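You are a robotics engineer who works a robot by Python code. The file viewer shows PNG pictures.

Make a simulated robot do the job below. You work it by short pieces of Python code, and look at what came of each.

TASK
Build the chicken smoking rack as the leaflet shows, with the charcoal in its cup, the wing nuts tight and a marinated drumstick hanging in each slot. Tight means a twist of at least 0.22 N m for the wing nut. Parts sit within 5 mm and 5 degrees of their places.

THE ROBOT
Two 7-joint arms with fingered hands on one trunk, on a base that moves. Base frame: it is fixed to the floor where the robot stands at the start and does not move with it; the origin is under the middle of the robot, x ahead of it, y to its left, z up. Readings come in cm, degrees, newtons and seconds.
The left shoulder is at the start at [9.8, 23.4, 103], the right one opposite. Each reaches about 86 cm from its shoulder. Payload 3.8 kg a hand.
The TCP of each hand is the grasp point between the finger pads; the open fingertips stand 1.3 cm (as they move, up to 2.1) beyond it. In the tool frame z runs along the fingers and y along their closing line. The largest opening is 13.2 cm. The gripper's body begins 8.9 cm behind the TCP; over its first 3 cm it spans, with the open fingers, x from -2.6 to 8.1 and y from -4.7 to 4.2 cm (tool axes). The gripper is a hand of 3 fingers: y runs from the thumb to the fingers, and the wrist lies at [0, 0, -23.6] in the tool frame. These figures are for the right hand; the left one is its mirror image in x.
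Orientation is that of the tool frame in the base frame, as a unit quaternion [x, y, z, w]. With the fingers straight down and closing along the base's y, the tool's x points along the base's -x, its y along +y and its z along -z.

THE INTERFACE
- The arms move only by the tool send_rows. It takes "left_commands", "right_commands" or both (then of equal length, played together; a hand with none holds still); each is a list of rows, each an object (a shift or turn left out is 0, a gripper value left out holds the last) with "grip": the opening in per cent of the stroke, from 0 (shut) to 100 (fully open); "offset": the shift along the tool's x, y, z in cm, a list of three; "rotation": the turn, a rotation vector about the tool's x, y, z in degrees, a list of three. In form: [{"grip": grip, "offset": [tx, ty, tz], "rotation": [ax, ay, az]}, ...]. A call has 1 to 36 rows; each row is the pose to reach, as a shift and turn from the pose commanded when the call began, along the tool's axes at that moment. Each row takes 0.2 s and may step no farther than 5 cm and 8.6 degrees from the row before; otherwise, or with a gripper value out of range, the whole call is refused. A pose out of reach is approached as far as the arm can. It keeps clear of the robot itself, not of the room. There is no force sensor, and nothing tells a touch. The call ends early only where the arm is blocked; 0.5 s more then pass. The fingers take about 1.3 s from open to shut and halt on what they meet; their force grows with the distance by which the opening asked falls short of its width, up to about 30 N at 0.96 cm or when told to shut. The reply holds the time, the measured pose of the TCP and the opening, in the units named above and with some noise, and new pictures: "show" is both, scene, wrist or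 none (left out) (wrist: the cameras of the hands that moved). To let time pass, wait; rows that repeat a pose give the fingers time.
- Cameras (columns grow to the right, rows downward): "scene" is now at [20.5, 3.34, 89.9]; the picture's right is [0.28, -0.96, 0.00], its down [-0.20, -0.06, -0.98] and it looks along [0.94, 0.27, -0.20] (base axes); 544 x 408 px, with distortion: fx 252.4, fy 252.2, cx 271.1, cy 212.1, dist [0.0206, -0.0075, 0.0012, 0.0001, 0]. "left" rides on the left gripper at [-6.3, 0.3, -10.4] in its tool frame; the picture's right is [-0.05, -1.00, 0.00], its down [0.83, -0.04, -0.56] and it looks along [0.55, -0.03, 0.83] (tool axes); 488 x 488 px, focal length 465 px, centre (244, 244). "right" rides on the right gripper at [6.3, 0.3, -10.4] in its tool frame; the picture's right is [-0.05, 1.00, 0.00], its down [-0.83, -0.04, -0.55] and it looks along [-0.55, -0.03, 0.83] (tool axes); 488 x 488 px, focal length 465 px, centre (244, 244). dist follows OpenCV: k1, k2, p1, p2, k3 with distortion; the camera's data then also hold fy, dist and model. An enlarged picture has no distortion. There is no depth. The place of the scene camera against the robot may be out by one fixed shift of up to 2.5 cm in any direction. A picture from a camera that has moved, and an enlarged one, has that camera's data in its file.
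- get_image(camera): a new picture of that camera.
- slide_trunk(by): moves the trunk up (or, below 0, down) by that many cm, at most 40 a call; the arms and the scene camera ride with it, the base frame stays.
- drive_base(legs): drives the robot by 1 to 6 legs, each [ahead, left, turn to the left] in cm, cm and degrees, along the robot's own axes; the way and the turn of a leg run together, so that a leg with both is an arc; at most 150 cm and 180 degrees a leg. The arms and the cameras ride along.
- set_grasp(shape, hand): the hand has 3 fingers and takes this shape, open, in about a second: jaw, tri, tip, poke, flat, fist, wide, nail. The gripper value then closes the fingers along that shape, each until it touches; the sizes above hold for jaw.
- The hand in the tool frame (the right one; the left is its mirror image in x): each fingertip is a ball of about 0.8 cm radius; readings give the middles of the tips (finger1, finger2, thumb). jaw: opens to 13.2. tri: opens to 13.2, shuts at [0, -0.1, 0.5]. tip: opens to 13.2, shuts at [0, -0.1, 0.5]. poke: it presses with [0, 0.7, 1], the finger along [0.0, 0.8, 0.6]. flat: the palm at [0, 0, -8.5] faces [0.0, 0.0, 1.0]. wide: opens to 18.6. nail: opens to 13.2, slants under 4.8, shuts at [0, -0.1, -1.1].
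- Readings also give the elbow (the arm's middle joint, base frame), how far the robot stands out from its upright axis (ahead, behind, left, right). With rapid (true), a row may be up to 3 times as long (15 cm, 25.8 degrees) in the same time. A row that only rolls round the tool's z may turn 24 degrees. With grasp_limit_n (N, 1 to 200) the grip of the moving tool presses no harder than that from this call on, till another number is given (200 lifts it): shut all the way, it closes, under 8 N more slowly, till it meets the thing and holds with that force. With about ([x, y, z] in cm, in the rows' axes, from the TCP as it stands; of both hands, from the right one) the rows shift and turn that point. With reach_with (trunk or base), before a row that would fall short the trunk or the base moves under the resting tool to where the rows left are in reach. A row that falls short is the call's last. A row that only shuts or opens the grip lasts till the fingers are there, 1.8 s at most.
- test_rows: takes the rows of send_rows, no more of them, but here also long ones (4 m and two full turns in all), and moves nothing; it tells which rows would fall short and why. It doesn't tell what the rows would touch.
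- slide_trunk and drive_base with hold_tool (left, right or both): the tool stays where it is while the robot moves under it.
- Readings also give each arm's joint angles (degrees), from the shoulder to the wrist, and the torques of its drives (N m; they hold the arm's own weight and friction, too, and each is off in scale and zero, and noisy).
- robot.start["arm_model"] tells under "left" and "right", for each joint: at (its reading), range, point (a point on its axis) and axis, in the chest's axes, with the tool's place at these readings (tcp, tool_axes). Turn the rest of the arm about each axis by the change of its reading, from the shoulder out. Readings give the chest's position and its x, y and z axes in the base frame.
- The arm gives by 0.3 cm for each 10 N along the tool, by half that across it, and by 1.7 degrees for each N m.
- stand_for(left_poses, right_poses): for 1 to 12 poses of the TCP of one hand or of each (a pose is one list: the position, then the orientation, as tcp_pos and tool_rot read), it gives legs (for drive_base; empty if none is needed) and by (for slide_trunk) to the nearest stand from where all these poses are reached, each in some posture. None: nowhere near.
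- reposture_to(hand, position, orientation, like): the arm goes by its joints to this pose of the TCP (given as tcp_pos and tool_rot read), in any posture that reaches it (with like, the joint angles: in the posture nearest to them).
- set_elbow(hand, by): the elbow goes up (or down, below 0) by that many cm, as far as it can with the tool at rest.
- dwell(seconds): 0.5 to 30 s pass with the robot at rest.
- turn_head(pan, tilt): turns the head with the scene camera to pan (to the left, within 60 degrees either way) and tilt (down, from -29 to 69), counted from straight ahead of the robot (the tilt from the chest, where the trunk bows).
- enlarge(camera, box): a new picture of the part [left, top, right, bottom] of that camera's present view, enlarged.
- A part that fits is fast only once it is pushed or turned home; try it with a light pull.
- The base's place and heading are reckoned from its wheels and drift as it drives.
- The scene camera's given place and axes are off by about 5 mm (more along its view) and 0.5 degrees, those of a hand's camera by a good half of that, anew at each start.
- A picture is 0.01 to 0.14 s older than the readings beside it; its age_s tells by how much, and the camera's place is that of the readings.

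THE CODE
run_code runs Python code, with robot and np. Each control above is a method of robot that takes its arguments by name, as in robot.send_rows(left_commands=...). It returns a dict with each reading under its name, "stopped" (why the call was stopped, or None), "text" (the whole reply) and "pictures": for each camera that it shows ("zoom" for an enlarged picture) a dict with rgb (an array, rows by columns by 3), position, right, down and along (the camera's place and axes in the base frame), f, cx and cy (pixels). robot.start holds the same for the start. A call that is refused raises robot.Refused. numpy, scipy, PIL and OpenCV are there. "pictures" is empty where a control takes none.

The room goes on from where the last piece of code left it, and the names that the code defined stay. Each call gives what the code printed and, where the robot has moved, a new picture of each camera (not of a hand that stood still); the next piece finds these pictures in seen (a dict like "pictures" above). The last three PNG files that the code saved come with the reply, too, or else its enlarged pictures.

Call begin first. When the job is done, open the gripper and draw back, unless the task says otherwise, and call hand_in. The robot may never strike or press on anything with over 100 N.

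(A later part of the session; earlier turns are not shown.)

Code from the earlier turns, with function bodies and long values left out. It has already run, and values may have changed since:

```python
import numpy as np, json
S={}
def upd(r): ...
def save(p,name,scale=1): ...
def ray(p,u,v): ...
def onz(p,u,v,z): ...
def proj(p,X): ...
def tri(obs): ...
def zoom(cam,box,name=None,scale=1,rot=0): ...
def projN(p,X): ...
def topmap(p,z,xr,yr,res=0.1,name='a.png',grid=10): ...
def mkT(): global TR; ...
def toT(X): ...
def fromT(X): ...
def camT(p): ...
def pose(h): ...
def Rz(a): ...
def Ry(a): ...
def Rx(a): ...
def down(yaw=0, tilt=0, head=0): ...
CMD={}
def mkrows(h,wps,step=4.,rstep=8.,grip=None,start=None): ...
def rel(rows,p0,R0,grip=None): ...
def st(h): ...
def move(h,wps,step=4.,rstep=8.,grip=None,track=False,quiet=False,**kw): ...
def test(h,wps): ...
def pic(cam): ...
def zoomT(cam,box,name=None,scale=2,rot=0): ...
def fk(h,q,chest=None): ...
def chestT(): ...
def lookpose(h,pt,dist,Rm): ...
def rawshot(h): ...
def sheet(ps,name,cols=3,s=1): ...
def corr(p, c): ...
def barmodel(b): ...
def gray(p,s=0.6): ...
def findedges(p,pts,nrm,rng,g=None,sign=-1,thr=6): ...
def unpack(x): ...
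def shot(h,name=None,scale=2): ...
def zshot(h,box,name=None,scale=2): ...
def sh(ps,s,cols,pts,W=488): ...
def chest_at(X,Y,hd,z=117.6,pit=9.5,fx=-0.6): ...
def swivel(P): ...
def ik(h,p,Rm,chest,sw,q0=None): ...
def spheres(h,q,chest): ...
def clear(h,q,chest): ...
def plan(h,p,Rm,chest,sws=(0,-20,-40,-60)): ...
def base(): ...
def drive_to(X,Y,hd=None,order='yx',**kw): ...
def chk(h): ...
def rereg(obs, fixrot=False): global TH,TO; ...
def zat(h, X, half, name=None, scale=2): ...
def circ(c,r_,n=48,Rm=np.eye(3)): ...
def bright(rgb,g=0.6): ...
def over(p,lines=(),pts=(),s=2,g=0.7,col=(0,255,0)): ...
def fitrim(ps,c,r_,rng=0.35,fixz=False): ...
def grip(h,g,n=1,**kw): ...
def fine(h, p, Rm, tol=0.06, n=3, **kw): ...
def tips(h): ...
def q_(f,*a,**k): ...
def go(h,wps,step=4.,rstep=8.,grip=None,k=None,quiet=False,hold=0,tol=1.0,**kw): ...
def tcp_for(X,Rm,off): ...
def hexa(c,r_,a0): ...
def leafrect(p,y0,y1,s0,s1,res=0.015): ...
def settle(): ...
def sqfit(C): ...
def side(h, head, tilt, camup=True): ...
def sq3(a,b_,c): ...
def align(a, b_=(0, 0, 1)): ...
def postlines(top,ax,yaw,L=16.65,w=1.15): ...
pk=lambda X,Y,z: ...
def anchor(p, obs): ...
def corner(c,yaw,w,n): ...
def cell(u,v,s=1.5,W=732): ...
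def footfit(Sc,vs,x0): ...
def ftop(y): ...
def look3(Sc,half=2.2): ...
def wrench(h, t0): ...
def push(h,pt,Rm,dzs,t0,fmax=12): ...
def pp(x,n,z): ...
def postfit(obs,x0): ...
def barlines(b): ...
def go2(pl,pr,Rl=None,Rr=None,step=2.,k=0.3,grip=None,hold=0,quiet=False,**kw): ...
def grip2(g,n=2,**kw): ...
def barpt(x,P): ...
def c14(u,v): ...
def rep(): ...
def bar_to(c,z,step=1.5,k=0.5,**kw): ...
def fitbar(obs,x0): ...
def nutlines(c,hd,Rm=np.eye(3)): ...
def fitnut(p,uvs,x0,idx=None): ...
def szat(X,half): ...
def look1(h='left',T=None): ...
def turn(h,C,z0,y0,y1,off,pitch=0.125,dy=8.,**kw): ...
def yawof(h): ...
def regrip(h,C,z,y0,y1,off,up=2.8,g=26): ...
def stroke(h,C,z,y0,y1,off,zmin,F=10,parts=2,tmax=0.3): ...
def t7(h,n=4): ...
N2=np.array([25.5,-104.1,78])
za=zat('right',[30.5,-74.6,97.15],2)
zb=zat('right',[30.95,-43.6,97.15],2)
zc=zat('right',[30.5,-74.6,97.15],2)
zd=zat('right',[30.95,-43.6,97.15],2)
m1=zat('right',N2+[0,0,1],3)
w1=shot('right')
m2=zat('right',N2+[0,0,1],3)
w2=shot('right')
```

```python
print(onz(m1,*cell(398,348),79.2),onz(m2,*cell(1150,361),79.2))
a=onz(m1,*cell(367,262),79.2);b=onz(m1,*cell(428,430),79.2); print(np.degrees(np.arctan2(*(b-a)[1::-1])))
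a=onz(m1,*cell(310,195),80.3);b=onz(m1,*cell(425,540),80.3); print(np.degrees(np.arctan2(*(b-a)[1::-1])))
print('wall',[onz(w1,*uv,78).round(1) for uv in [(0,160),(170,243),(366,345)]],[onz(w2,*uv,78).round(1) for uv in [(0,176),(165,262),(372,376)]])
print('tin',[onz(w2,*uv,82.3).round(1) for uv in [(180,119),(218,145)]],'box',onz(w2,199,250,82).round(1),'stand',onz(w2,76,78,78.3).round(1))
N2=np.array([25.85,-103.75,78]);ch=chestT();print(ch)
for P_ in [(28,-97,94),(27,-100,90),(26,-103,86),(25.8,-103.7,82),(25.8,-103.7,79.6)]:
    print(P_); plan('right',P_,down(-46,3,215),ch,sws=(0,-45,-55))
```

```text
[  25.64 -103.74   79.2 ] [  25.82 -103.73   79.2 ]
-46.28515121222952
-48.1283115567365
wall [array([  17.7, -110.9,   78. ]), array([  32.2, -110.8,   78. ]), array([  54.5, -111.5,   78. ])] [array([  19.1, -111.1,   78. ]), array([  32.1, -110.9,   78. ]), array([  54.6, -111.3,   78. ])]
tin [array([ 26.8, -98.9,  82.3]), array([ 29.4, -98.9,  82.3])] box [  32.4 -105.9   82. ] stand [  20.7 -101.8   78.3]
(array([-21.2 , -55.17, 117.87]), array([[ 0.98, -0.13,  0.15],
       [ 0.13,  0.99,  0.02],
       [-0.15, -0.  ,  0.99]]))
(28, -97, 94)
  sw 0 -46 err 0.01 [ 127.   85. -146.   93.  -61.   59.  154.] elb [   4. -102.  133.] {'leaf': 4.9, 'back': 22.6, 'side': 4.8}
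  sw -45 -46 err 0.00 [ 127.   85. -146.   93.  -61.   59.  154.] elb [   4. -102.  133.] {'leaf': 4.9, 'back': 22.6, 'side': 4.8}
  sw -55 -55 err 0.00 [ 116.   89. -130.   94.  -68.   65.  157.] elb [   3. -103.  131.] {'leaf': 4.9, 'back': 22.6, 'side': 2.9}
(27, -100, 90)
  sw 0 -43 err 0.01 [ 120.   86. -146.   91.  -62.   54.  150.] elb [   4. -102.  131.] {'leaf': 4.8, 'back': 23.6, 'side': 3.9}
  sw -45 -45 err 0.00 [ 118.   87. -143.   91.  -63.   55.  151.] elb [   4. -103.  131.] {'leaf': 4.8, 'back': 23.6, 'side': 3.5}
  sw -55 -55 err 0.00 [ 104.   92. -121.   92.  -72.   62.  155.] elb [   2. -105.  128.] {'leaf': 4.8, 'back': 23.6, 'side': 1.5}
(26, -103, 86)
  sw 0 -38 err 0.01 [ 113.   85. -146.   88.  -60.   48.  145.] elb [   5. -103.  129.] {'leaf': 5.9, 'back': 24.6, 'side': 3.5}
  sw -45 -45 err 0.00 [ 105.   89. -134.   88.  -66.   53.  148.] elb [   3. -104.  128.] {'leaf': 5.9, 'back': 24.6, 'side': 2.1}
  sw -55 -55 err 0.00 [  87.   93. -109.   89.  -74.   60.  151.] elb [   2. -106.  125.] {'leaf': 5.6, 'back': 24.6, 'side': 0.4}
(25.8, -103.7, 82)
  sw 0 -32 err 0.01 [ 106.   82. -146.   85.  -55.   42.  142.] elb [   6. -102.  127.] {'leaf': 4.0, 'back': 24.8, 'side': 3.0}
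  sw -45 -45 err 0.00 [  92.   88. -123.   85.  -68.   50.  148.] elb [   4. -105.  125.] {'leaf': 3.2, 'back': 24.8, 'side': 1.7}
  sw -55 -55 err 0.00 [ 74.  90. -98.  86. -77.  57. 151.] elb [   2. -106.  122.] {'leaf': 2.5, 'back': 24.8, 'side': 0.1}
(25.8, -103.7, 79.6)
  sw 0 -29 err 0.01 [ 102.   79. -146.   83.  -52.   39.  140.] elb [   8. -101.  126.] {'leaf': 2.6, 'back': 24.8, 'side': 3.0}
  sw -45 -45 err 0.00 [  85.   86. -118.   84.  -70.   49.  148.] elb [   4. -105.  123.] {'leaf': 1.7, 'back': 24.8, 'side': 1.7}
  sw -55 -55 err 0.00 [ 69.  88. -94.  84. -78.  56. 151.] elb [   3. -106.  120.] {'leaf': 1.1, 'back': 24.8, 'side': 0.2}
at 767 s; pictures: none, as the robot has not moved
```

```python
N2=np.array([25.73,-103.73,78]); R2=down(-47,3,223)
Rw=down(90,45,-90)
go('left',[([17,-44,97],Rw)],grip=100)
def elbup(h='right'):
    upd(robot.set_elbow(hand=h,by=8)); CMD.pop(h,None); q=S[h+'_joint angles']; print('  up',np.round(q),round(swivel(fk(h,q)[2])),clear(h,q,chestT()))
elbup(); go('right',[([28,-98,93],R2)],step=3)
elbup(); go('right',[([26.5,-102,88.5],R2)],step=3)
elbup()
def sph(p,h='right'):
    L=[]
    for x,y,z,r_ in spheres(h,S[h+'_joint angles'],chestT()):
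        c=np.array([x,y,z]); d=c-p['position']; d/=np.linalg.norm(d); a=np.cross(d,[0,0,1]);a/=np.linalg.norm(a); L.append(circ(c,r_,Rm=np.c_[a,np.cross(d,a),d]))
    return L
p=shot('left'); sheet([over(p,sph(p),s=2)],'a.png',1)
```

```text
left [ 17.1  -43.84  97.12] err [0.1  0.16 0.12] 0.3 w 13.18 q [ 98  71 -99 116 -44  35  27] sw 68 {'leaf': 18.3, 'back': 33.7, 'side': 69.6}
  up [ 129.   87. -142.   97.  -64.   62.  164.] -52 {'leaf': 5.7, 'back': 22.9, 'side': 3.9}
right [ 27.85 -97.94  93.1 ] err [-0.15  0.06  0.1 ] 0.2 w 3.38 q [ 121   88 -139   93  -66   61  156] sw -50 {'leaf': 4.8, 'back': 22.8, 'side': 3.5}
  up [ 124.   84. -146.   92.  -61.   57.  154.] -45 {'leaf': 4.8, 'back': 22.9, 'side': 4.5}
right [  26.66 -101.89   88.45] err [ 0.16  0.11 -0.05] 0.3 w 3.38 q [ 110   89 -136   90  -66   55  151] sw -47 {'leaf': 5.2, 'back': 24.2, 'side': 2.4}
  up [ 116.   87. -144.   90.  -63.   53.  149.] -43 {'leaf': 5.1, 'back': 24.1, 'side': 3.2}
at 773 s; pictures: scene, right, left, a.png
```

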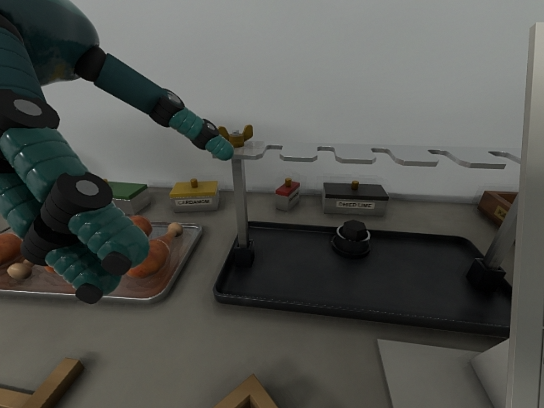

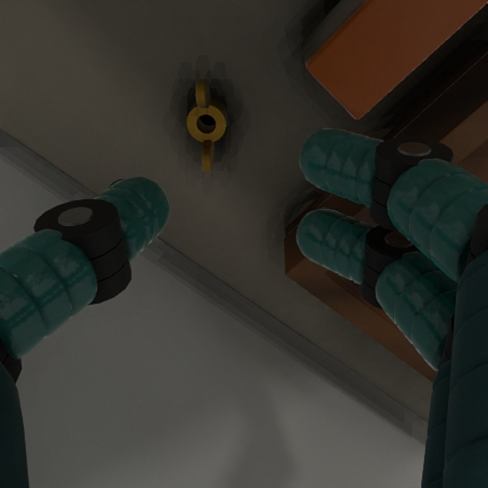

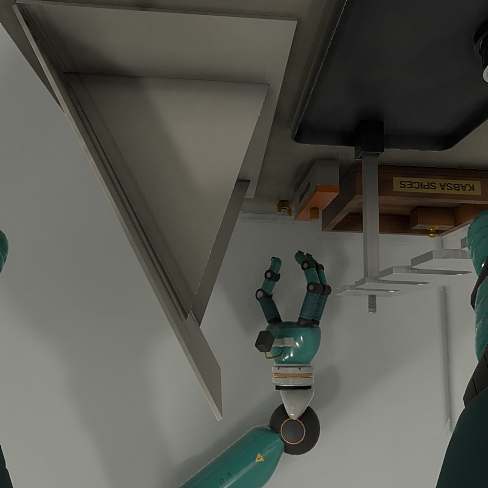

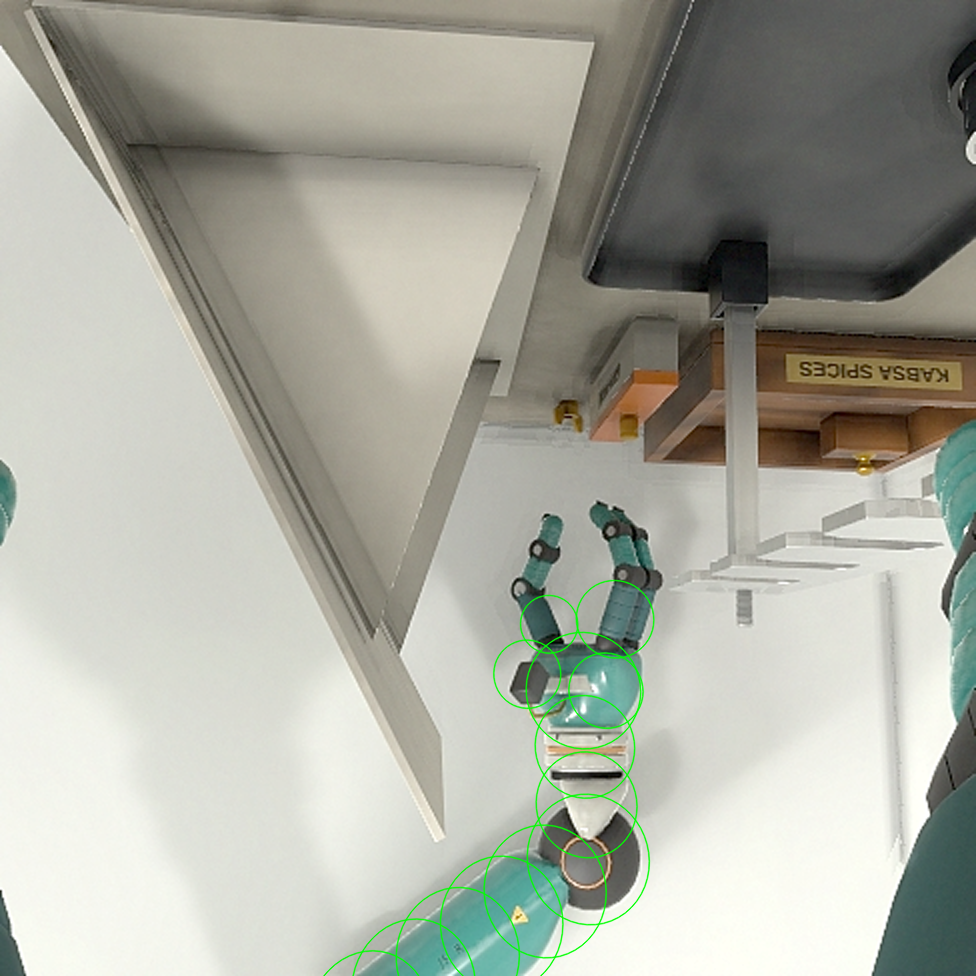

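```python
w3=shot('right'); m3=zat('right',N2+[0,0,1],3)
R2=down(-48,2,222); tg=N2-0.4*R2[:,1]; tg[2]=78
grip('right',17,2)
t0=np.array(S['right_joint torques'])
go('right',[(tg+[0,0,6.2],R2)],step=2)
elbup()
m4=zat('right',N2+[0,0,1],3); w4=shot('right')
p=shot('left'); pz=zat('left',[26,-103,83],7)
sheet([over(m4,nutlines(N2,-47),s=1.5),over(w4,s=1.5),over(p,sph(p),s=1.5),over(pz,s=1.5)],'a.png',2); print(tips('right'))
```

```text
right [  25.32 -104.14   84.21] err [-0.11 -0.14  0.01] 0.5 w 2.29 q [ 100   90 -131   88  -68   50  150] sw -45 {'leaf': 4.5, 'back': 25.5, 'side': 1.6}
  up [ 107.   86. -143.   87.  -60.   46.  146.] -37 {'leaf': 4.7, 'back': 25.5, 'side': 2.5}
[[  25.87 -101.99   83.52]
 [  27.56 -103.77   83.62]
 [  23.78 -105.6    83.88]]
at 776 s; pictures: scene, right, a.png
```

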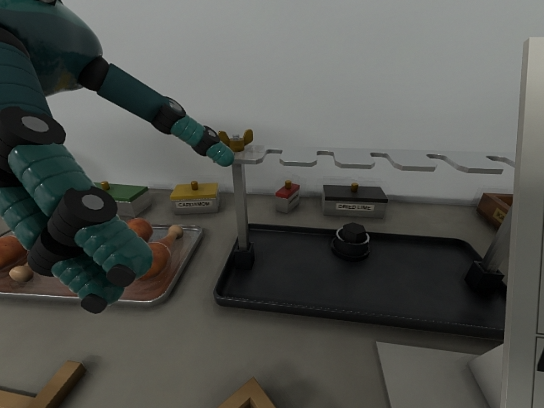

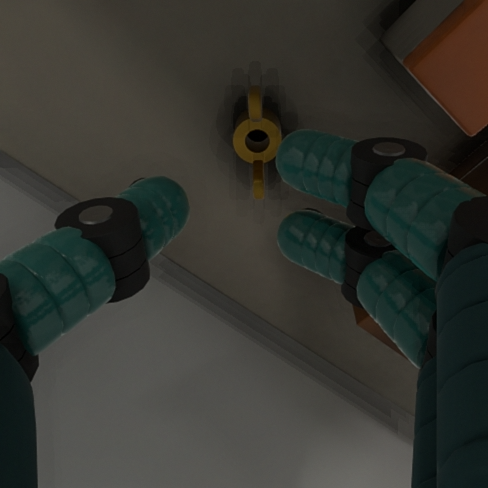

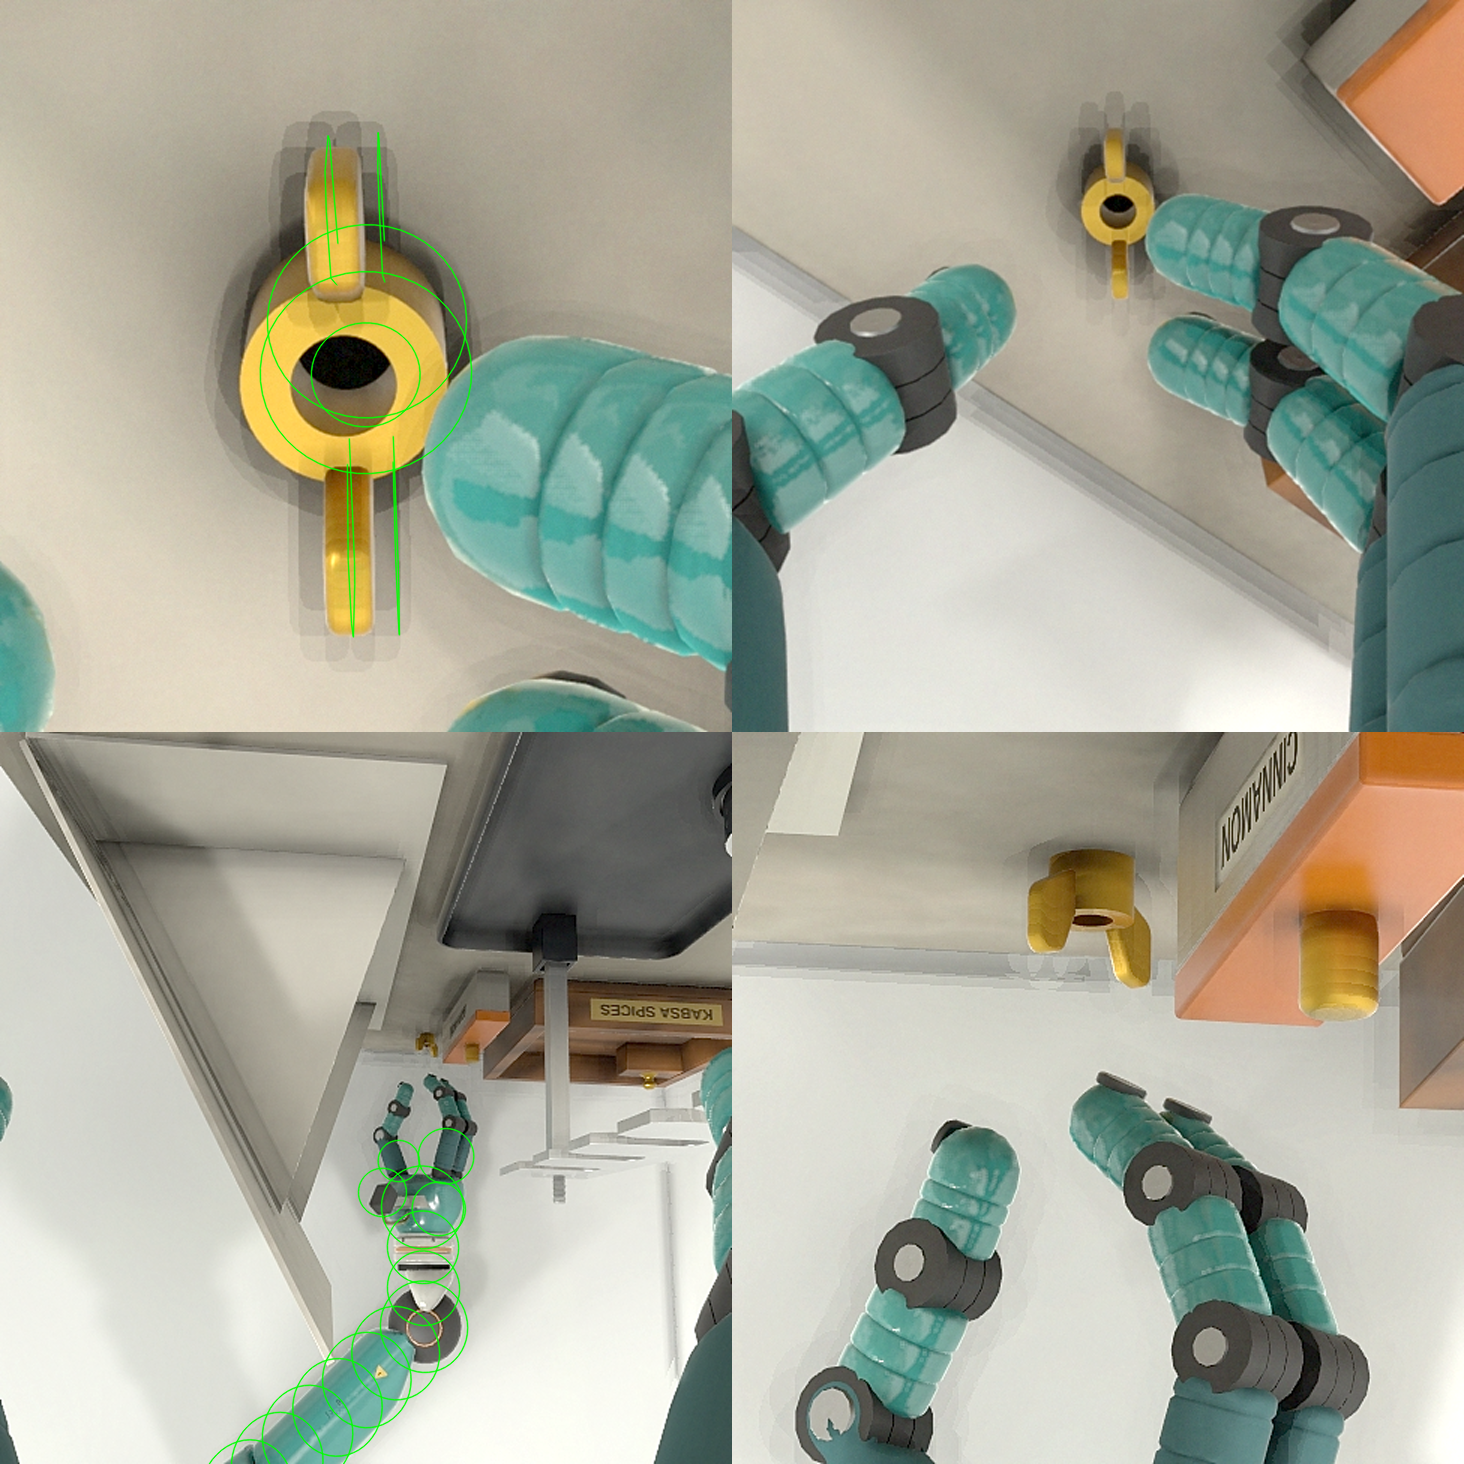

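```python
c=onz(m4,*cell(344,385),79.2);print(c); N2=np.array([c[0],c[1],78]); R2=down(-47.5); tg=N2-0.33*R2[:,1]
go('right',[(tg+[0,0,4.3],R2)],step=1,k=0.5); elbup(); t0=np.array(S['right_joint torques'])
m5=zat('right',N2+[0,0,1],3.3); print(wrench('right',t0).round(1))
pz=shot('left'); w4=shot('right')
sheet([over(m5,nutlines(N2,-47.5),s=1.5),over(w4,s=1.5),over(pz,sph(pz),s=1.5)],'a.png',3); print(tips('right'))
```

```text
[  25.65 -103.9    79.2 ]
right [  25.4  -104.12   82.34] err [-0.01  0.01  0.04] 0.3 w 2.29 q [ 102   85 -141   86  -58   42  142] sw -36 {'leaf': 3.4, 'back': 25.6, 'side': 2.1}
  up [ 106.   85. -146.   87.  -56.   40.  141.] -34 {'leaf': 3.3, 'back': 25.7, 'side': 2.2}
[-0. -0. -0.]
[[  25.91 -101.84   81.87]
 [  27.61 -103.6    81.95]
 [  23.85 -105.48   82.04]]
at 778 s; pictures: scene, right
```

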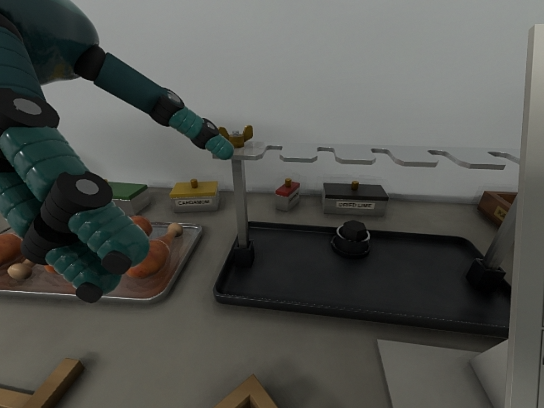

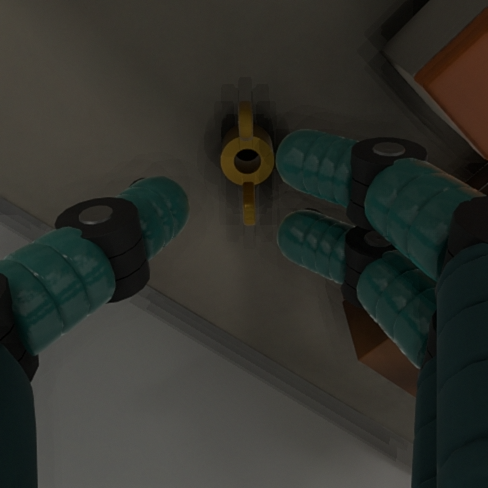

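View /tmp/a.png

```text
The path /tmp/a.png does not exist. Please provide a valid path.
```

```python
sheet([over(m5,nutlines(N2,-47.5),s=1.5),over(pz,sph(pz),s=1.5)],'a.png',2)
```

```text
at 778 s; pictures: a.png
```

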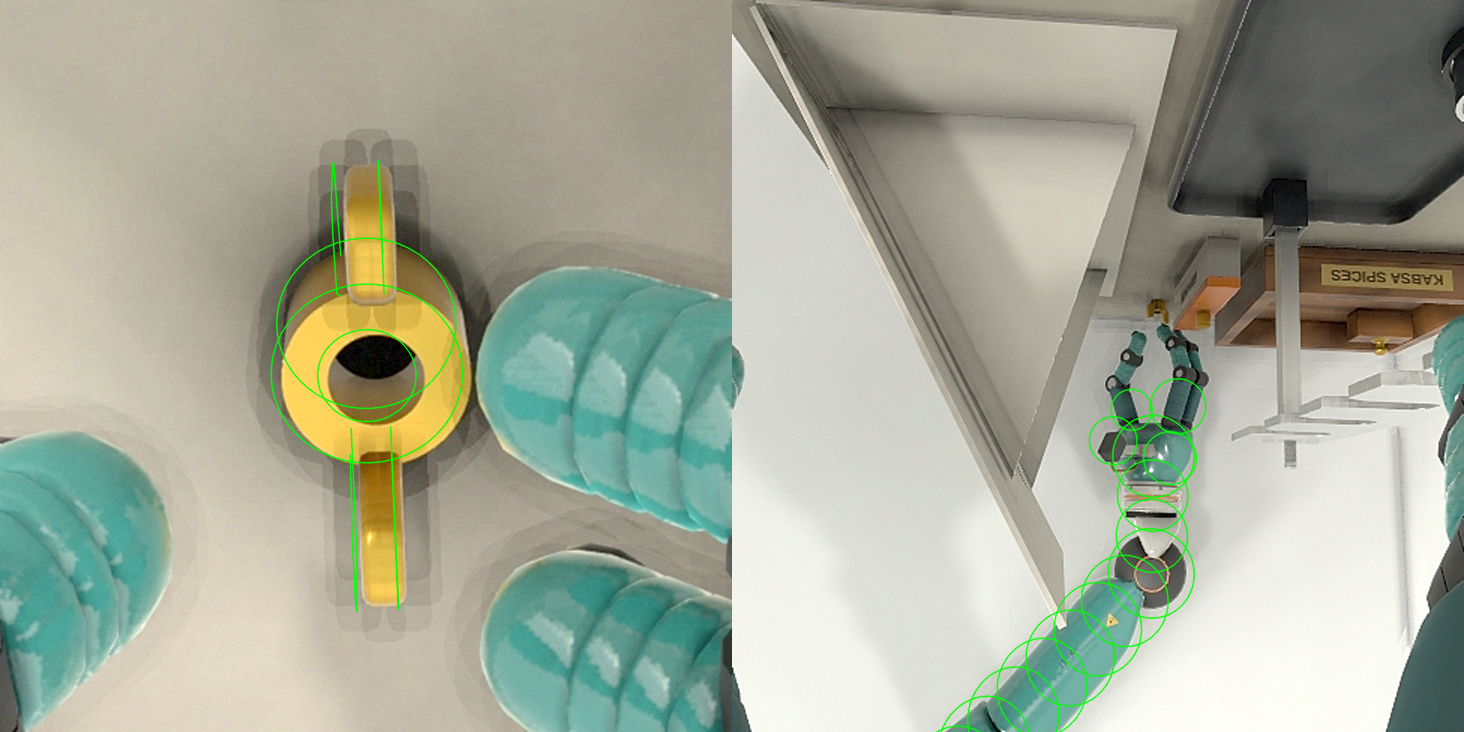

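```python
N2=N2+0.07*R2[:,1]; tg=N2-0.3*R2[:,1]
go('right',[(tg+[0,0,2.7],R2)],step=0.6,k=0.4); print(wrench('right',t0).round(1))
go('right',[(tg+[0,0,1.8],R2)],step=0.3,k=0.4); print(wrench('right',t0).round(1))
m5=zat('right',N2+[0,0,1],3.3); w4=shot('right')
sheet([over(m5,nutlines(N2,-47.5),s=1.5),over(w4,s=1.5)],'a.png',2); print(tips('right'))
```

```text
right [  25.44 -104.15   80.69] err [-0.04 -0.09 -0.01] 0.4 w 2.29 q [  98   84 -140   84  -56   40  142] sw -34 {'leaf': 2.4, 'back': 25.5, 'side': 2.1}
[ 2.7  1.2 -6.1]
right [  25.44 -104.09   79.94] err [-0.04 -0.03  0.14] 0.2 w 2.29 q [  96   85 -135   85  -60   40  144] sw -36 {'leaf': 1.8, 'back': 25.6, 'side': 2.1}
[ 2.1  1.  -4. ]
[[  25.98 -101.91   79.36]
 [  27.67 -103.67   79.46]
 [  23.91 -105.55   79.56]]
at 780 s; pictures: scene, right, a.png
```

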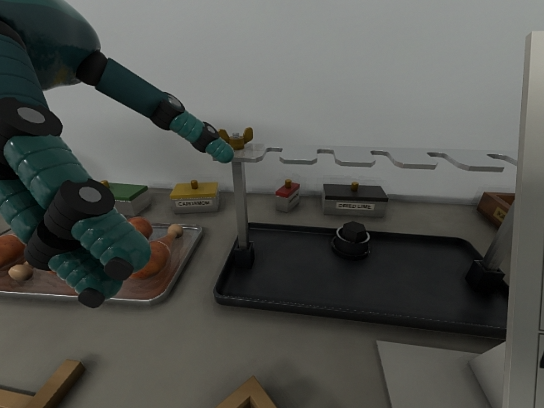

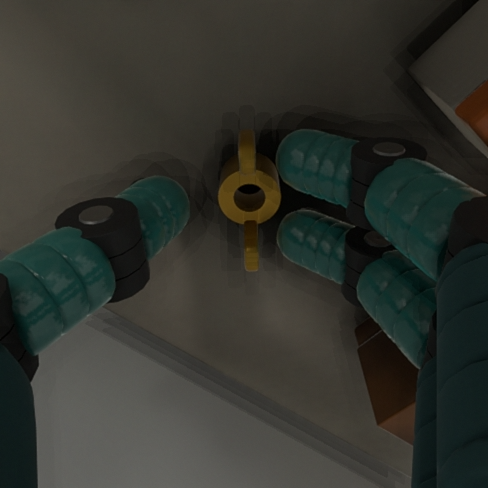

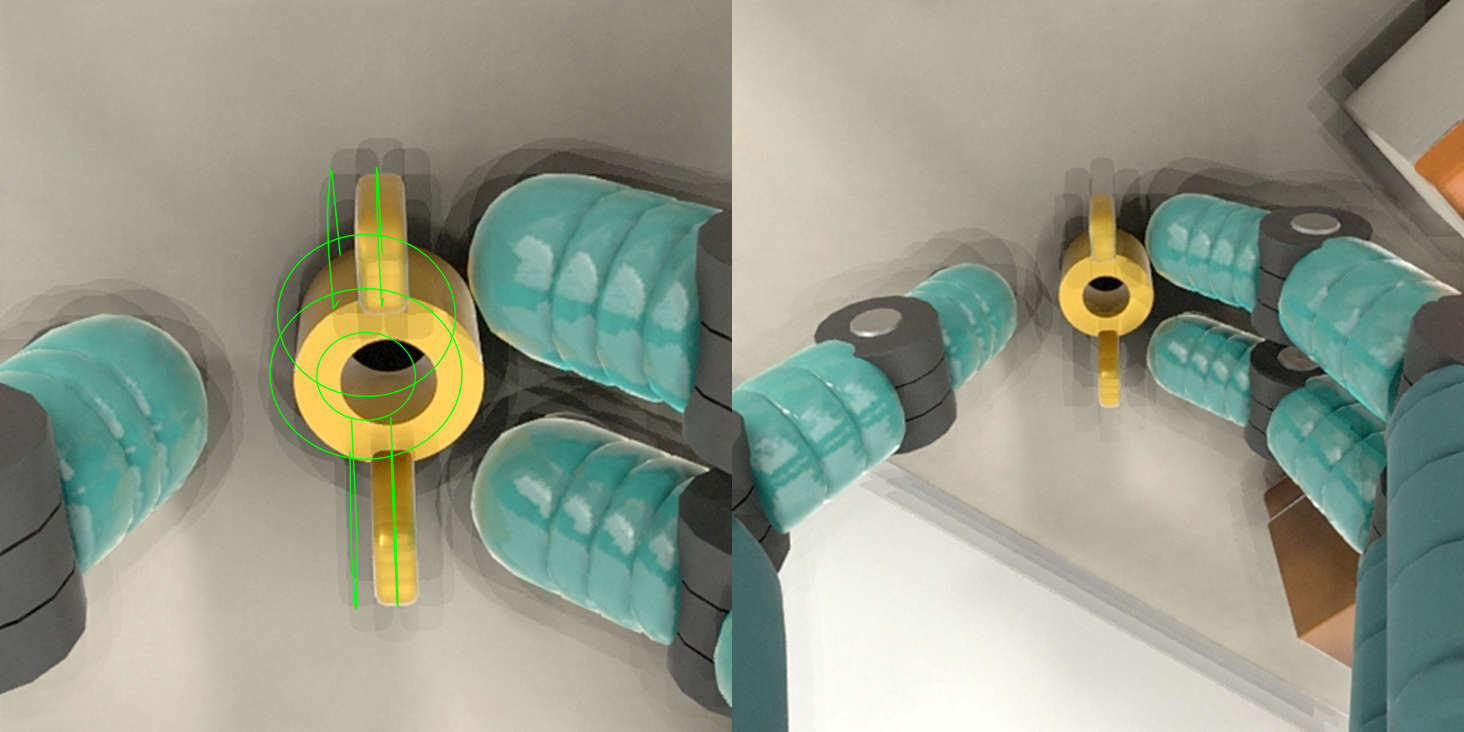

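```python
t0=np.array(S['right_joint torques']); pt=CMD['right'][0]+0.1*R2[:,1]; Rn=CMD['right'][1]
dz=push('right',pt,Rn,[0.2,0.35,0.5,0.65],t0,fmax=3); print(tips('right'),clear('right',S['right_joint angles'],chestT()))
m5=zat('right',N2+[0,0,1],3.3); pz=shot('left')
sheet([over(m5,nutlines(N2,-47.5),s=1.5),over(pz,s=1.5)],'a.png',2)
```

```text
0.2 [  25.59 -104.01   79.71] [ 0.05 -0.01  0.05] [ 3.  0. -5.] 2.29
0.35 [  25.55 -103.89   79.51] [0.01 0.11 0.  ] [ 1.  1. -1.] 2.29
0.5 [  25.67 -104.04   79.41] [ 0.13 -0.04  0.05] [ 5. -1. -2.] 2.29
0.65 [  25.67 -104.04   79.4 ] [ 0.13 -0.04  0.19] [ 2. -0.  3.] 2.29
[[  26.21 -101.86   78.82]
 [  27.91 -103.63   78.92]
 [  24.14 -105.5    79.03]] {'leaf': 1.3, 'back': 25.4, 'side': 2.0}
at 783 s; pictures: scene, right, a.png
```

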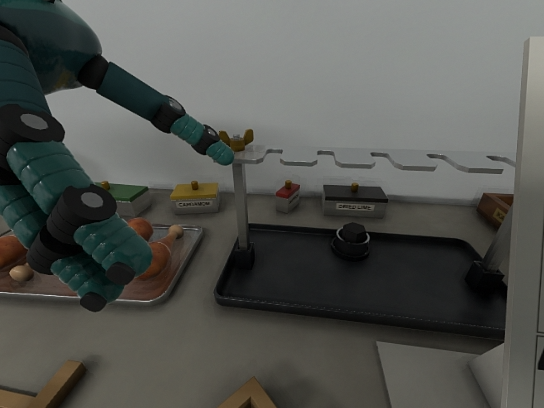

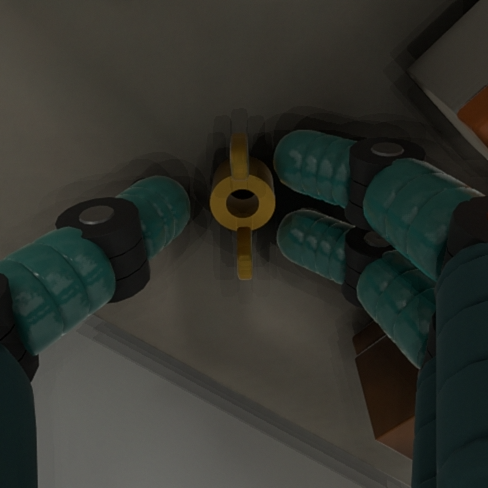

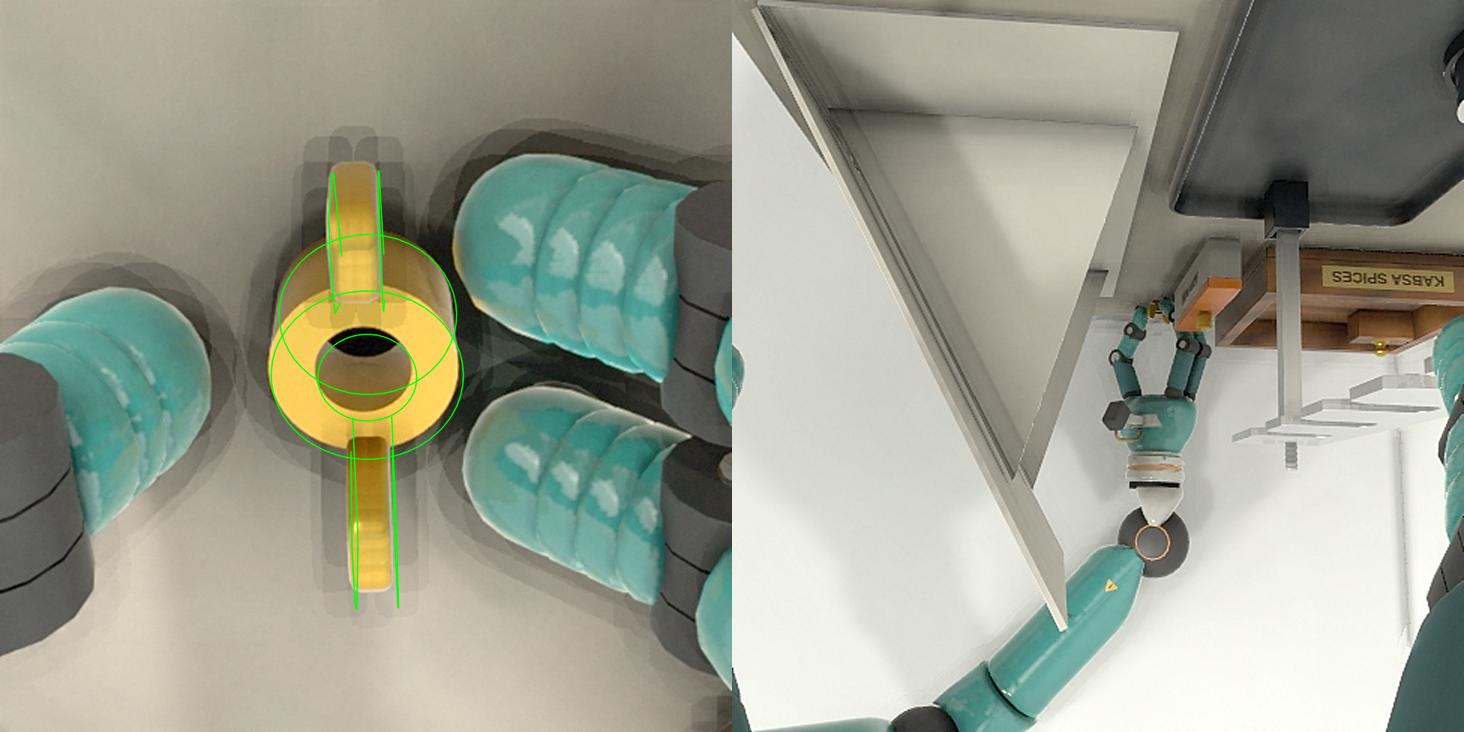

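```python
go('right',[(pt-[0,0,0.42],Rn)],k=0,step=.2)
grip('right',0,3,grasp_limit_n=4); print(S['right_grip_width'],S['right_fingertips'],pose('right')[0])
grip('right',0,2,grasp_limit_n=7); print(S['right_grip_width'],S['right_fingertips'])
P0,R0_=pose('right'); ma=zat('right',N2+[0,0,1],3.3)
NOFF2=R0_.T@(N2-P0); print(NOFF2)
go('right',[(pt+[0,0,3.0],Rn)],step=0.5)
P,Rm=pose('right'); mb=zat('right',P+Rm@NOFF2+[0,0,1],3.3)
sheet([over(ma,nutlines(N2,-47.5),s=1.5),over(mb,nutlines(P+Rm@NOFF2,-47.5),s=1.5)],'a.png',2);print(S['right_grip_width'],S['right_fingertips'])
```

```text
right [  25.62 -104.05   79.43] err [ 0.08 -0.04 -0.01] 0.3 w 2.21 q [  89   86 -126   84  -65   43  146] sw -40 {'leaf': 1.3, 'back': 25.5, 'side': 1.9}
0.76 [[1.18, 1.34, 0.61], [-1.17, 1.14, 0.54], [-0.01, -1.3, 0.45]] [  25.62 -104.02   79.45]
0.76 [[1.18, 1.34, 0.61], [-1.24, 1.09, 0.54], [0.02, -1.2, 0.39]]
[0.07 0.12 1.45]
right [  25.54 -103.82   82.91] err [-0.    0.18  0.05] 0.3 w 0.8 q [  94   89 -126   87  -67   47  148] sw -44 {'leaf': 3.4, 'back': 25.4, 'side': 1.3}
0.8 [[1.2, 1.25, 0.5], [-1.24, 1.09, 0.54], [0.02, -1.2, 0.39]]
at 788 s; pictures: scene, right, a.png
```

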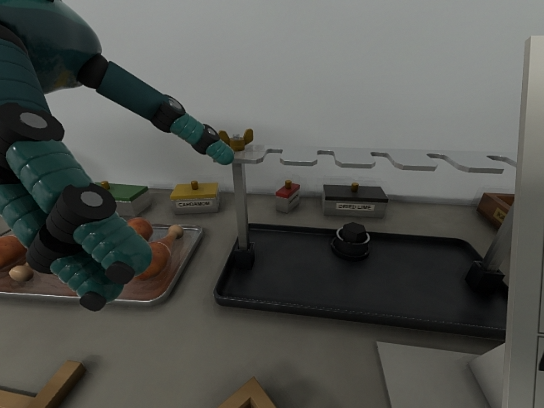

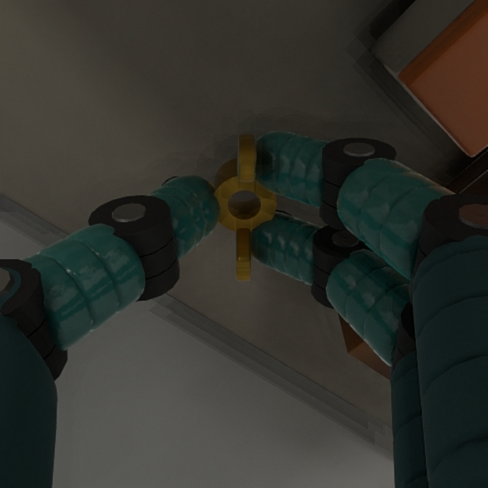

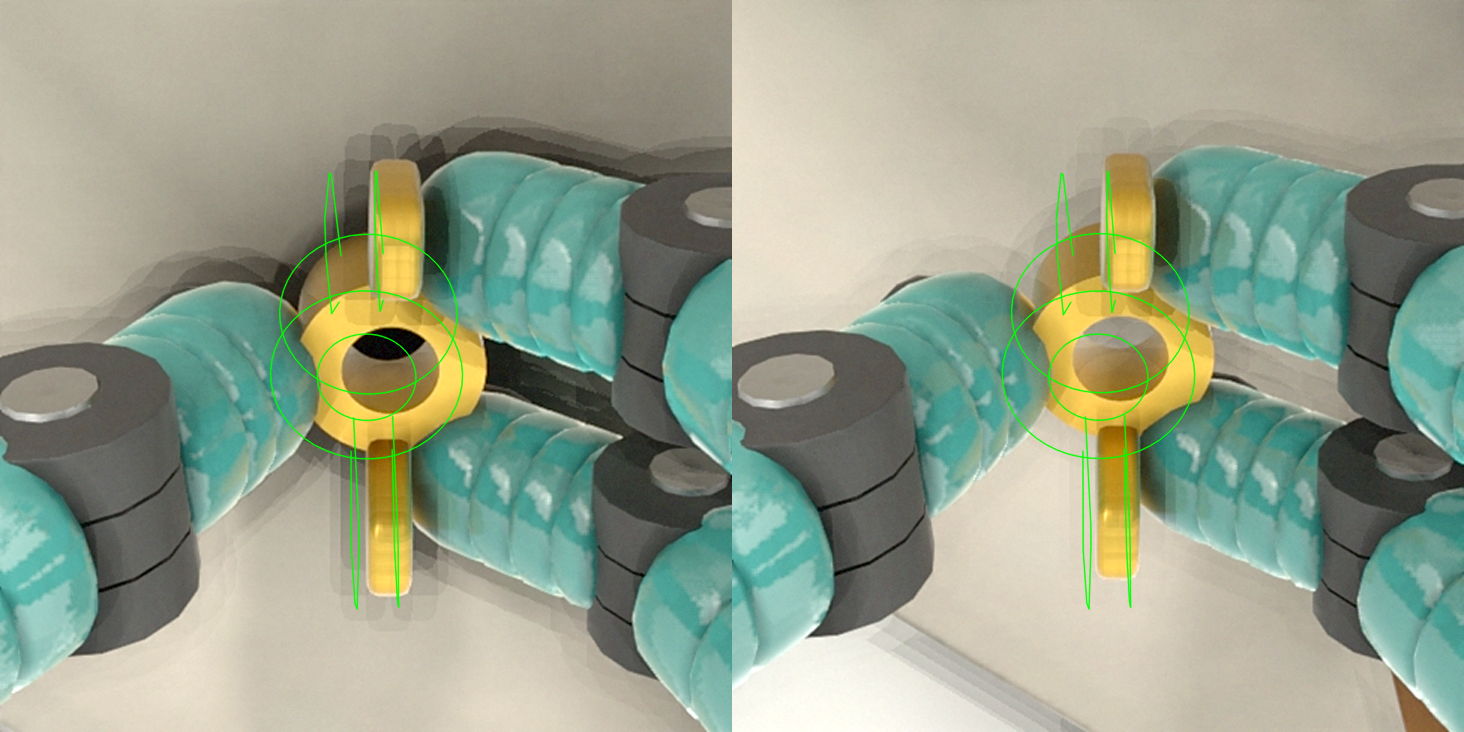

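```python
elbup()
go('right',[([26,-102.5,86],R2)],step=2); elbup()
go('right',[([28,-97,92],down(-42))],step=3); elbup()
go('right',[([30,-88,101],down(-20))],step=3)
TR_=np.array([30.6,-74.55,97.15])
go('left',[([14,-42,95],down(90,48,-70))])
go('right',[([31,-80,104],down(20)),(TR_+[0,0,5],down(100))],step=3)
P,Rm=pose('right')
v1=zat('right',TR_+[0,0,2],3); l1=zat('left',TR_+[0,0,2],4)
sheet([over(v1,[circ(TR_,0.3),circ(TR_-[0,0,1.7],.515)],s=1.5),over(l1,[[TR_-[0,0,3],TR_+[0,0,6]]],s=1.5)],'a.png',2)
```

```text
up [ 103.   86. -139.   87.  -60.   43.  145.] -38 {'leaf': 3.7, 'back': 25.3, 'side': 2.6}
right [  26.1  -102.41   85.84] err [ 0.1   0.09 -0.16] 0.3 w 0.8 q [ 103   90 -132   89  -66   50  149] sw -46 {'leaf': 5.4, 'back': 24.9, 'side': 1.7}
  up [ 114.   86. -148.   90.  -58.   45.  145.] -38 {'leaf': 5.7, 'back': 24.9, 'side': 3.3}
right [ 27.94 -97.22  91.95] err [-0.06 -0.22 -0.05] 0.6 w 0.71 q [ 110   90 -126   94  -70   60  154] sw -54 {'leaf': 4.4, 'back': 23.0, 'side': 2.2}
  up [ 125.   86. -147.   95.  -62.   53.  150.] -45 {'leaf': 4.3, 'back': 23.0, 'side': 4.1}
right [ 29.92 -88.03 101.15] err [-0.08 -0.03  0.15] 0.6 w 0.74 q [ 122   84 -123   97  -66   71  142] sw -60 {'leaf': 8.1, 'back': 20.4, 'side': 5.4}
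left [ 13.8  -42.12  94.84] err [-0.2  -0.12 -0.16] 0.4 w 13.18 q [ 109   76 -124  133  -72    4   42] sw 55 {'leaf': 20.1, 'back': 38.9, 'side': 71.0}
right [ 30.65 -74.39 101.86] err [ 0.05  0.16 -0.29] 0.2 w 0.74 q [ 115   70 -106   98  -68   75   42] sw -64 {'leaf': 9.1, 'back': 20.2, 'side': 11.1}
at 799 s; pictures: scene, right, left, a.png
```

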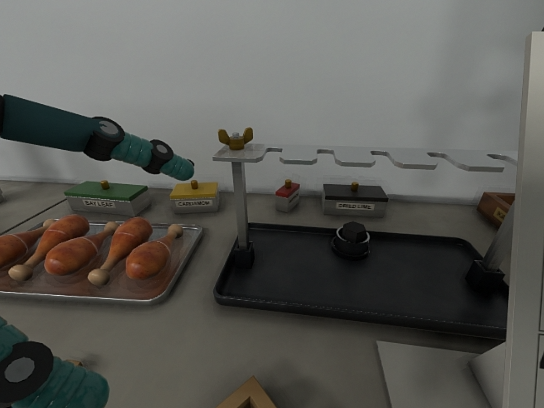

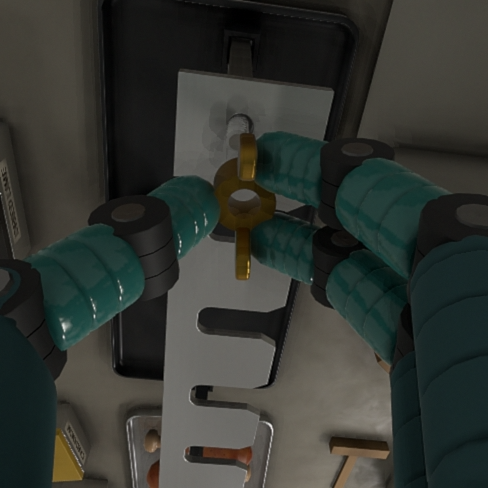

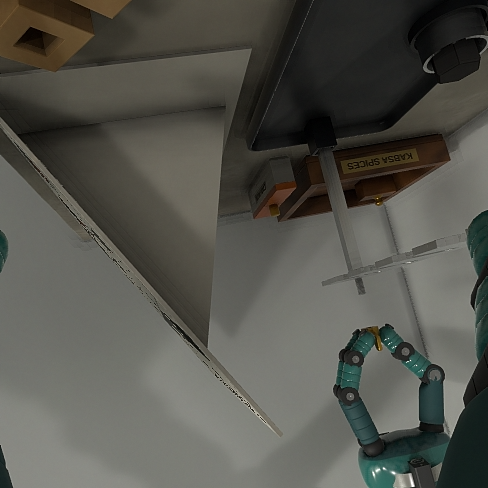

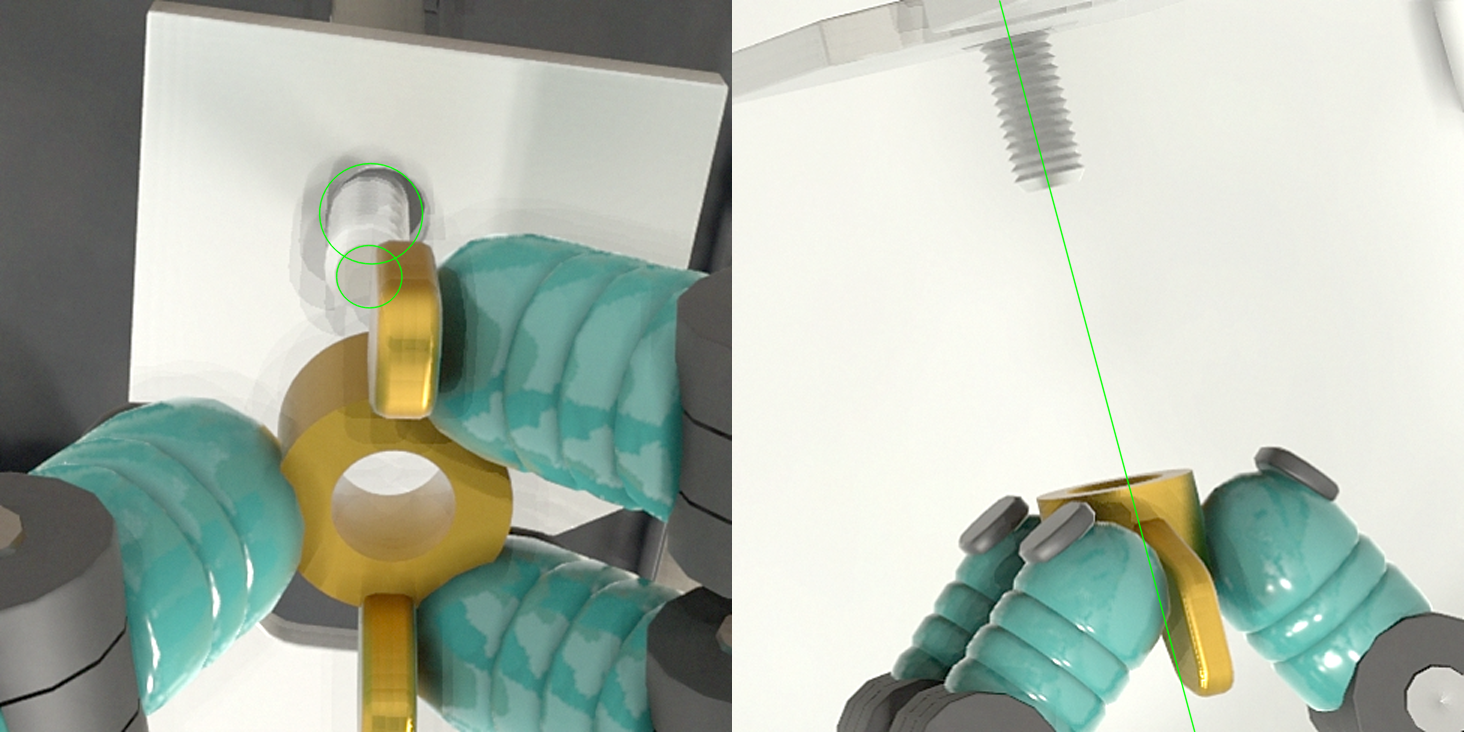

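```python
NOFF2=np.array([0.1,0.2,1.47]); TR_=np.array([30.62,-74.55,97.15])
Q=down(205)
go('right',[(tcp_for(TR_+[0,0,2.5],Q,NOFF2),Q)],k=0.5)
va=zat('right',TR_+[0,0,1.5],2.8)
go('right',[(tcp_for(TR_+[0,0,0.65],Q,NOFF2),Q)],step=0.6,k=0.5)
def look2(T):
    v=zat('right',T+[0,0,1],2.6); l=zat('left',T+[0,0,0.3],2.6)
    sheet([over(v,[circ(T,0.3),circ(T-[0,0,1.7],.515)],s=1.5),over(l,[[T-[0,0,3],T+[0,0,6]]],s=1.5)],'a.png',2); return v,l
v2,l2=look2(TR_)
sheet([over(va,[circ(TR_,0.3),circ(TR_-[0,0,1.7],.515)],s=1.5)],'b.png',1)
```

```text
right [ 30.49 -74.39 101.02] err [ 0.04  0.03 -0.1 ] 0.1 w 0.74 q [107  71 -96  99 -73  79 -62] sw -70 {'leaf': 10.8, 'back': 17.3, 'side': 10.1}
right [ 30.45 -74.52  99.37] err [ 0.01 -0.11  0.1 ] 0.3 w 0.74 q [105  71 -96  99 -74  77 -61] sw -70 {'leaf': 10.2, 'back': 17.2, 'side': 10.0}
at 803 s; pictures: scene, right, a.png, b.png
```

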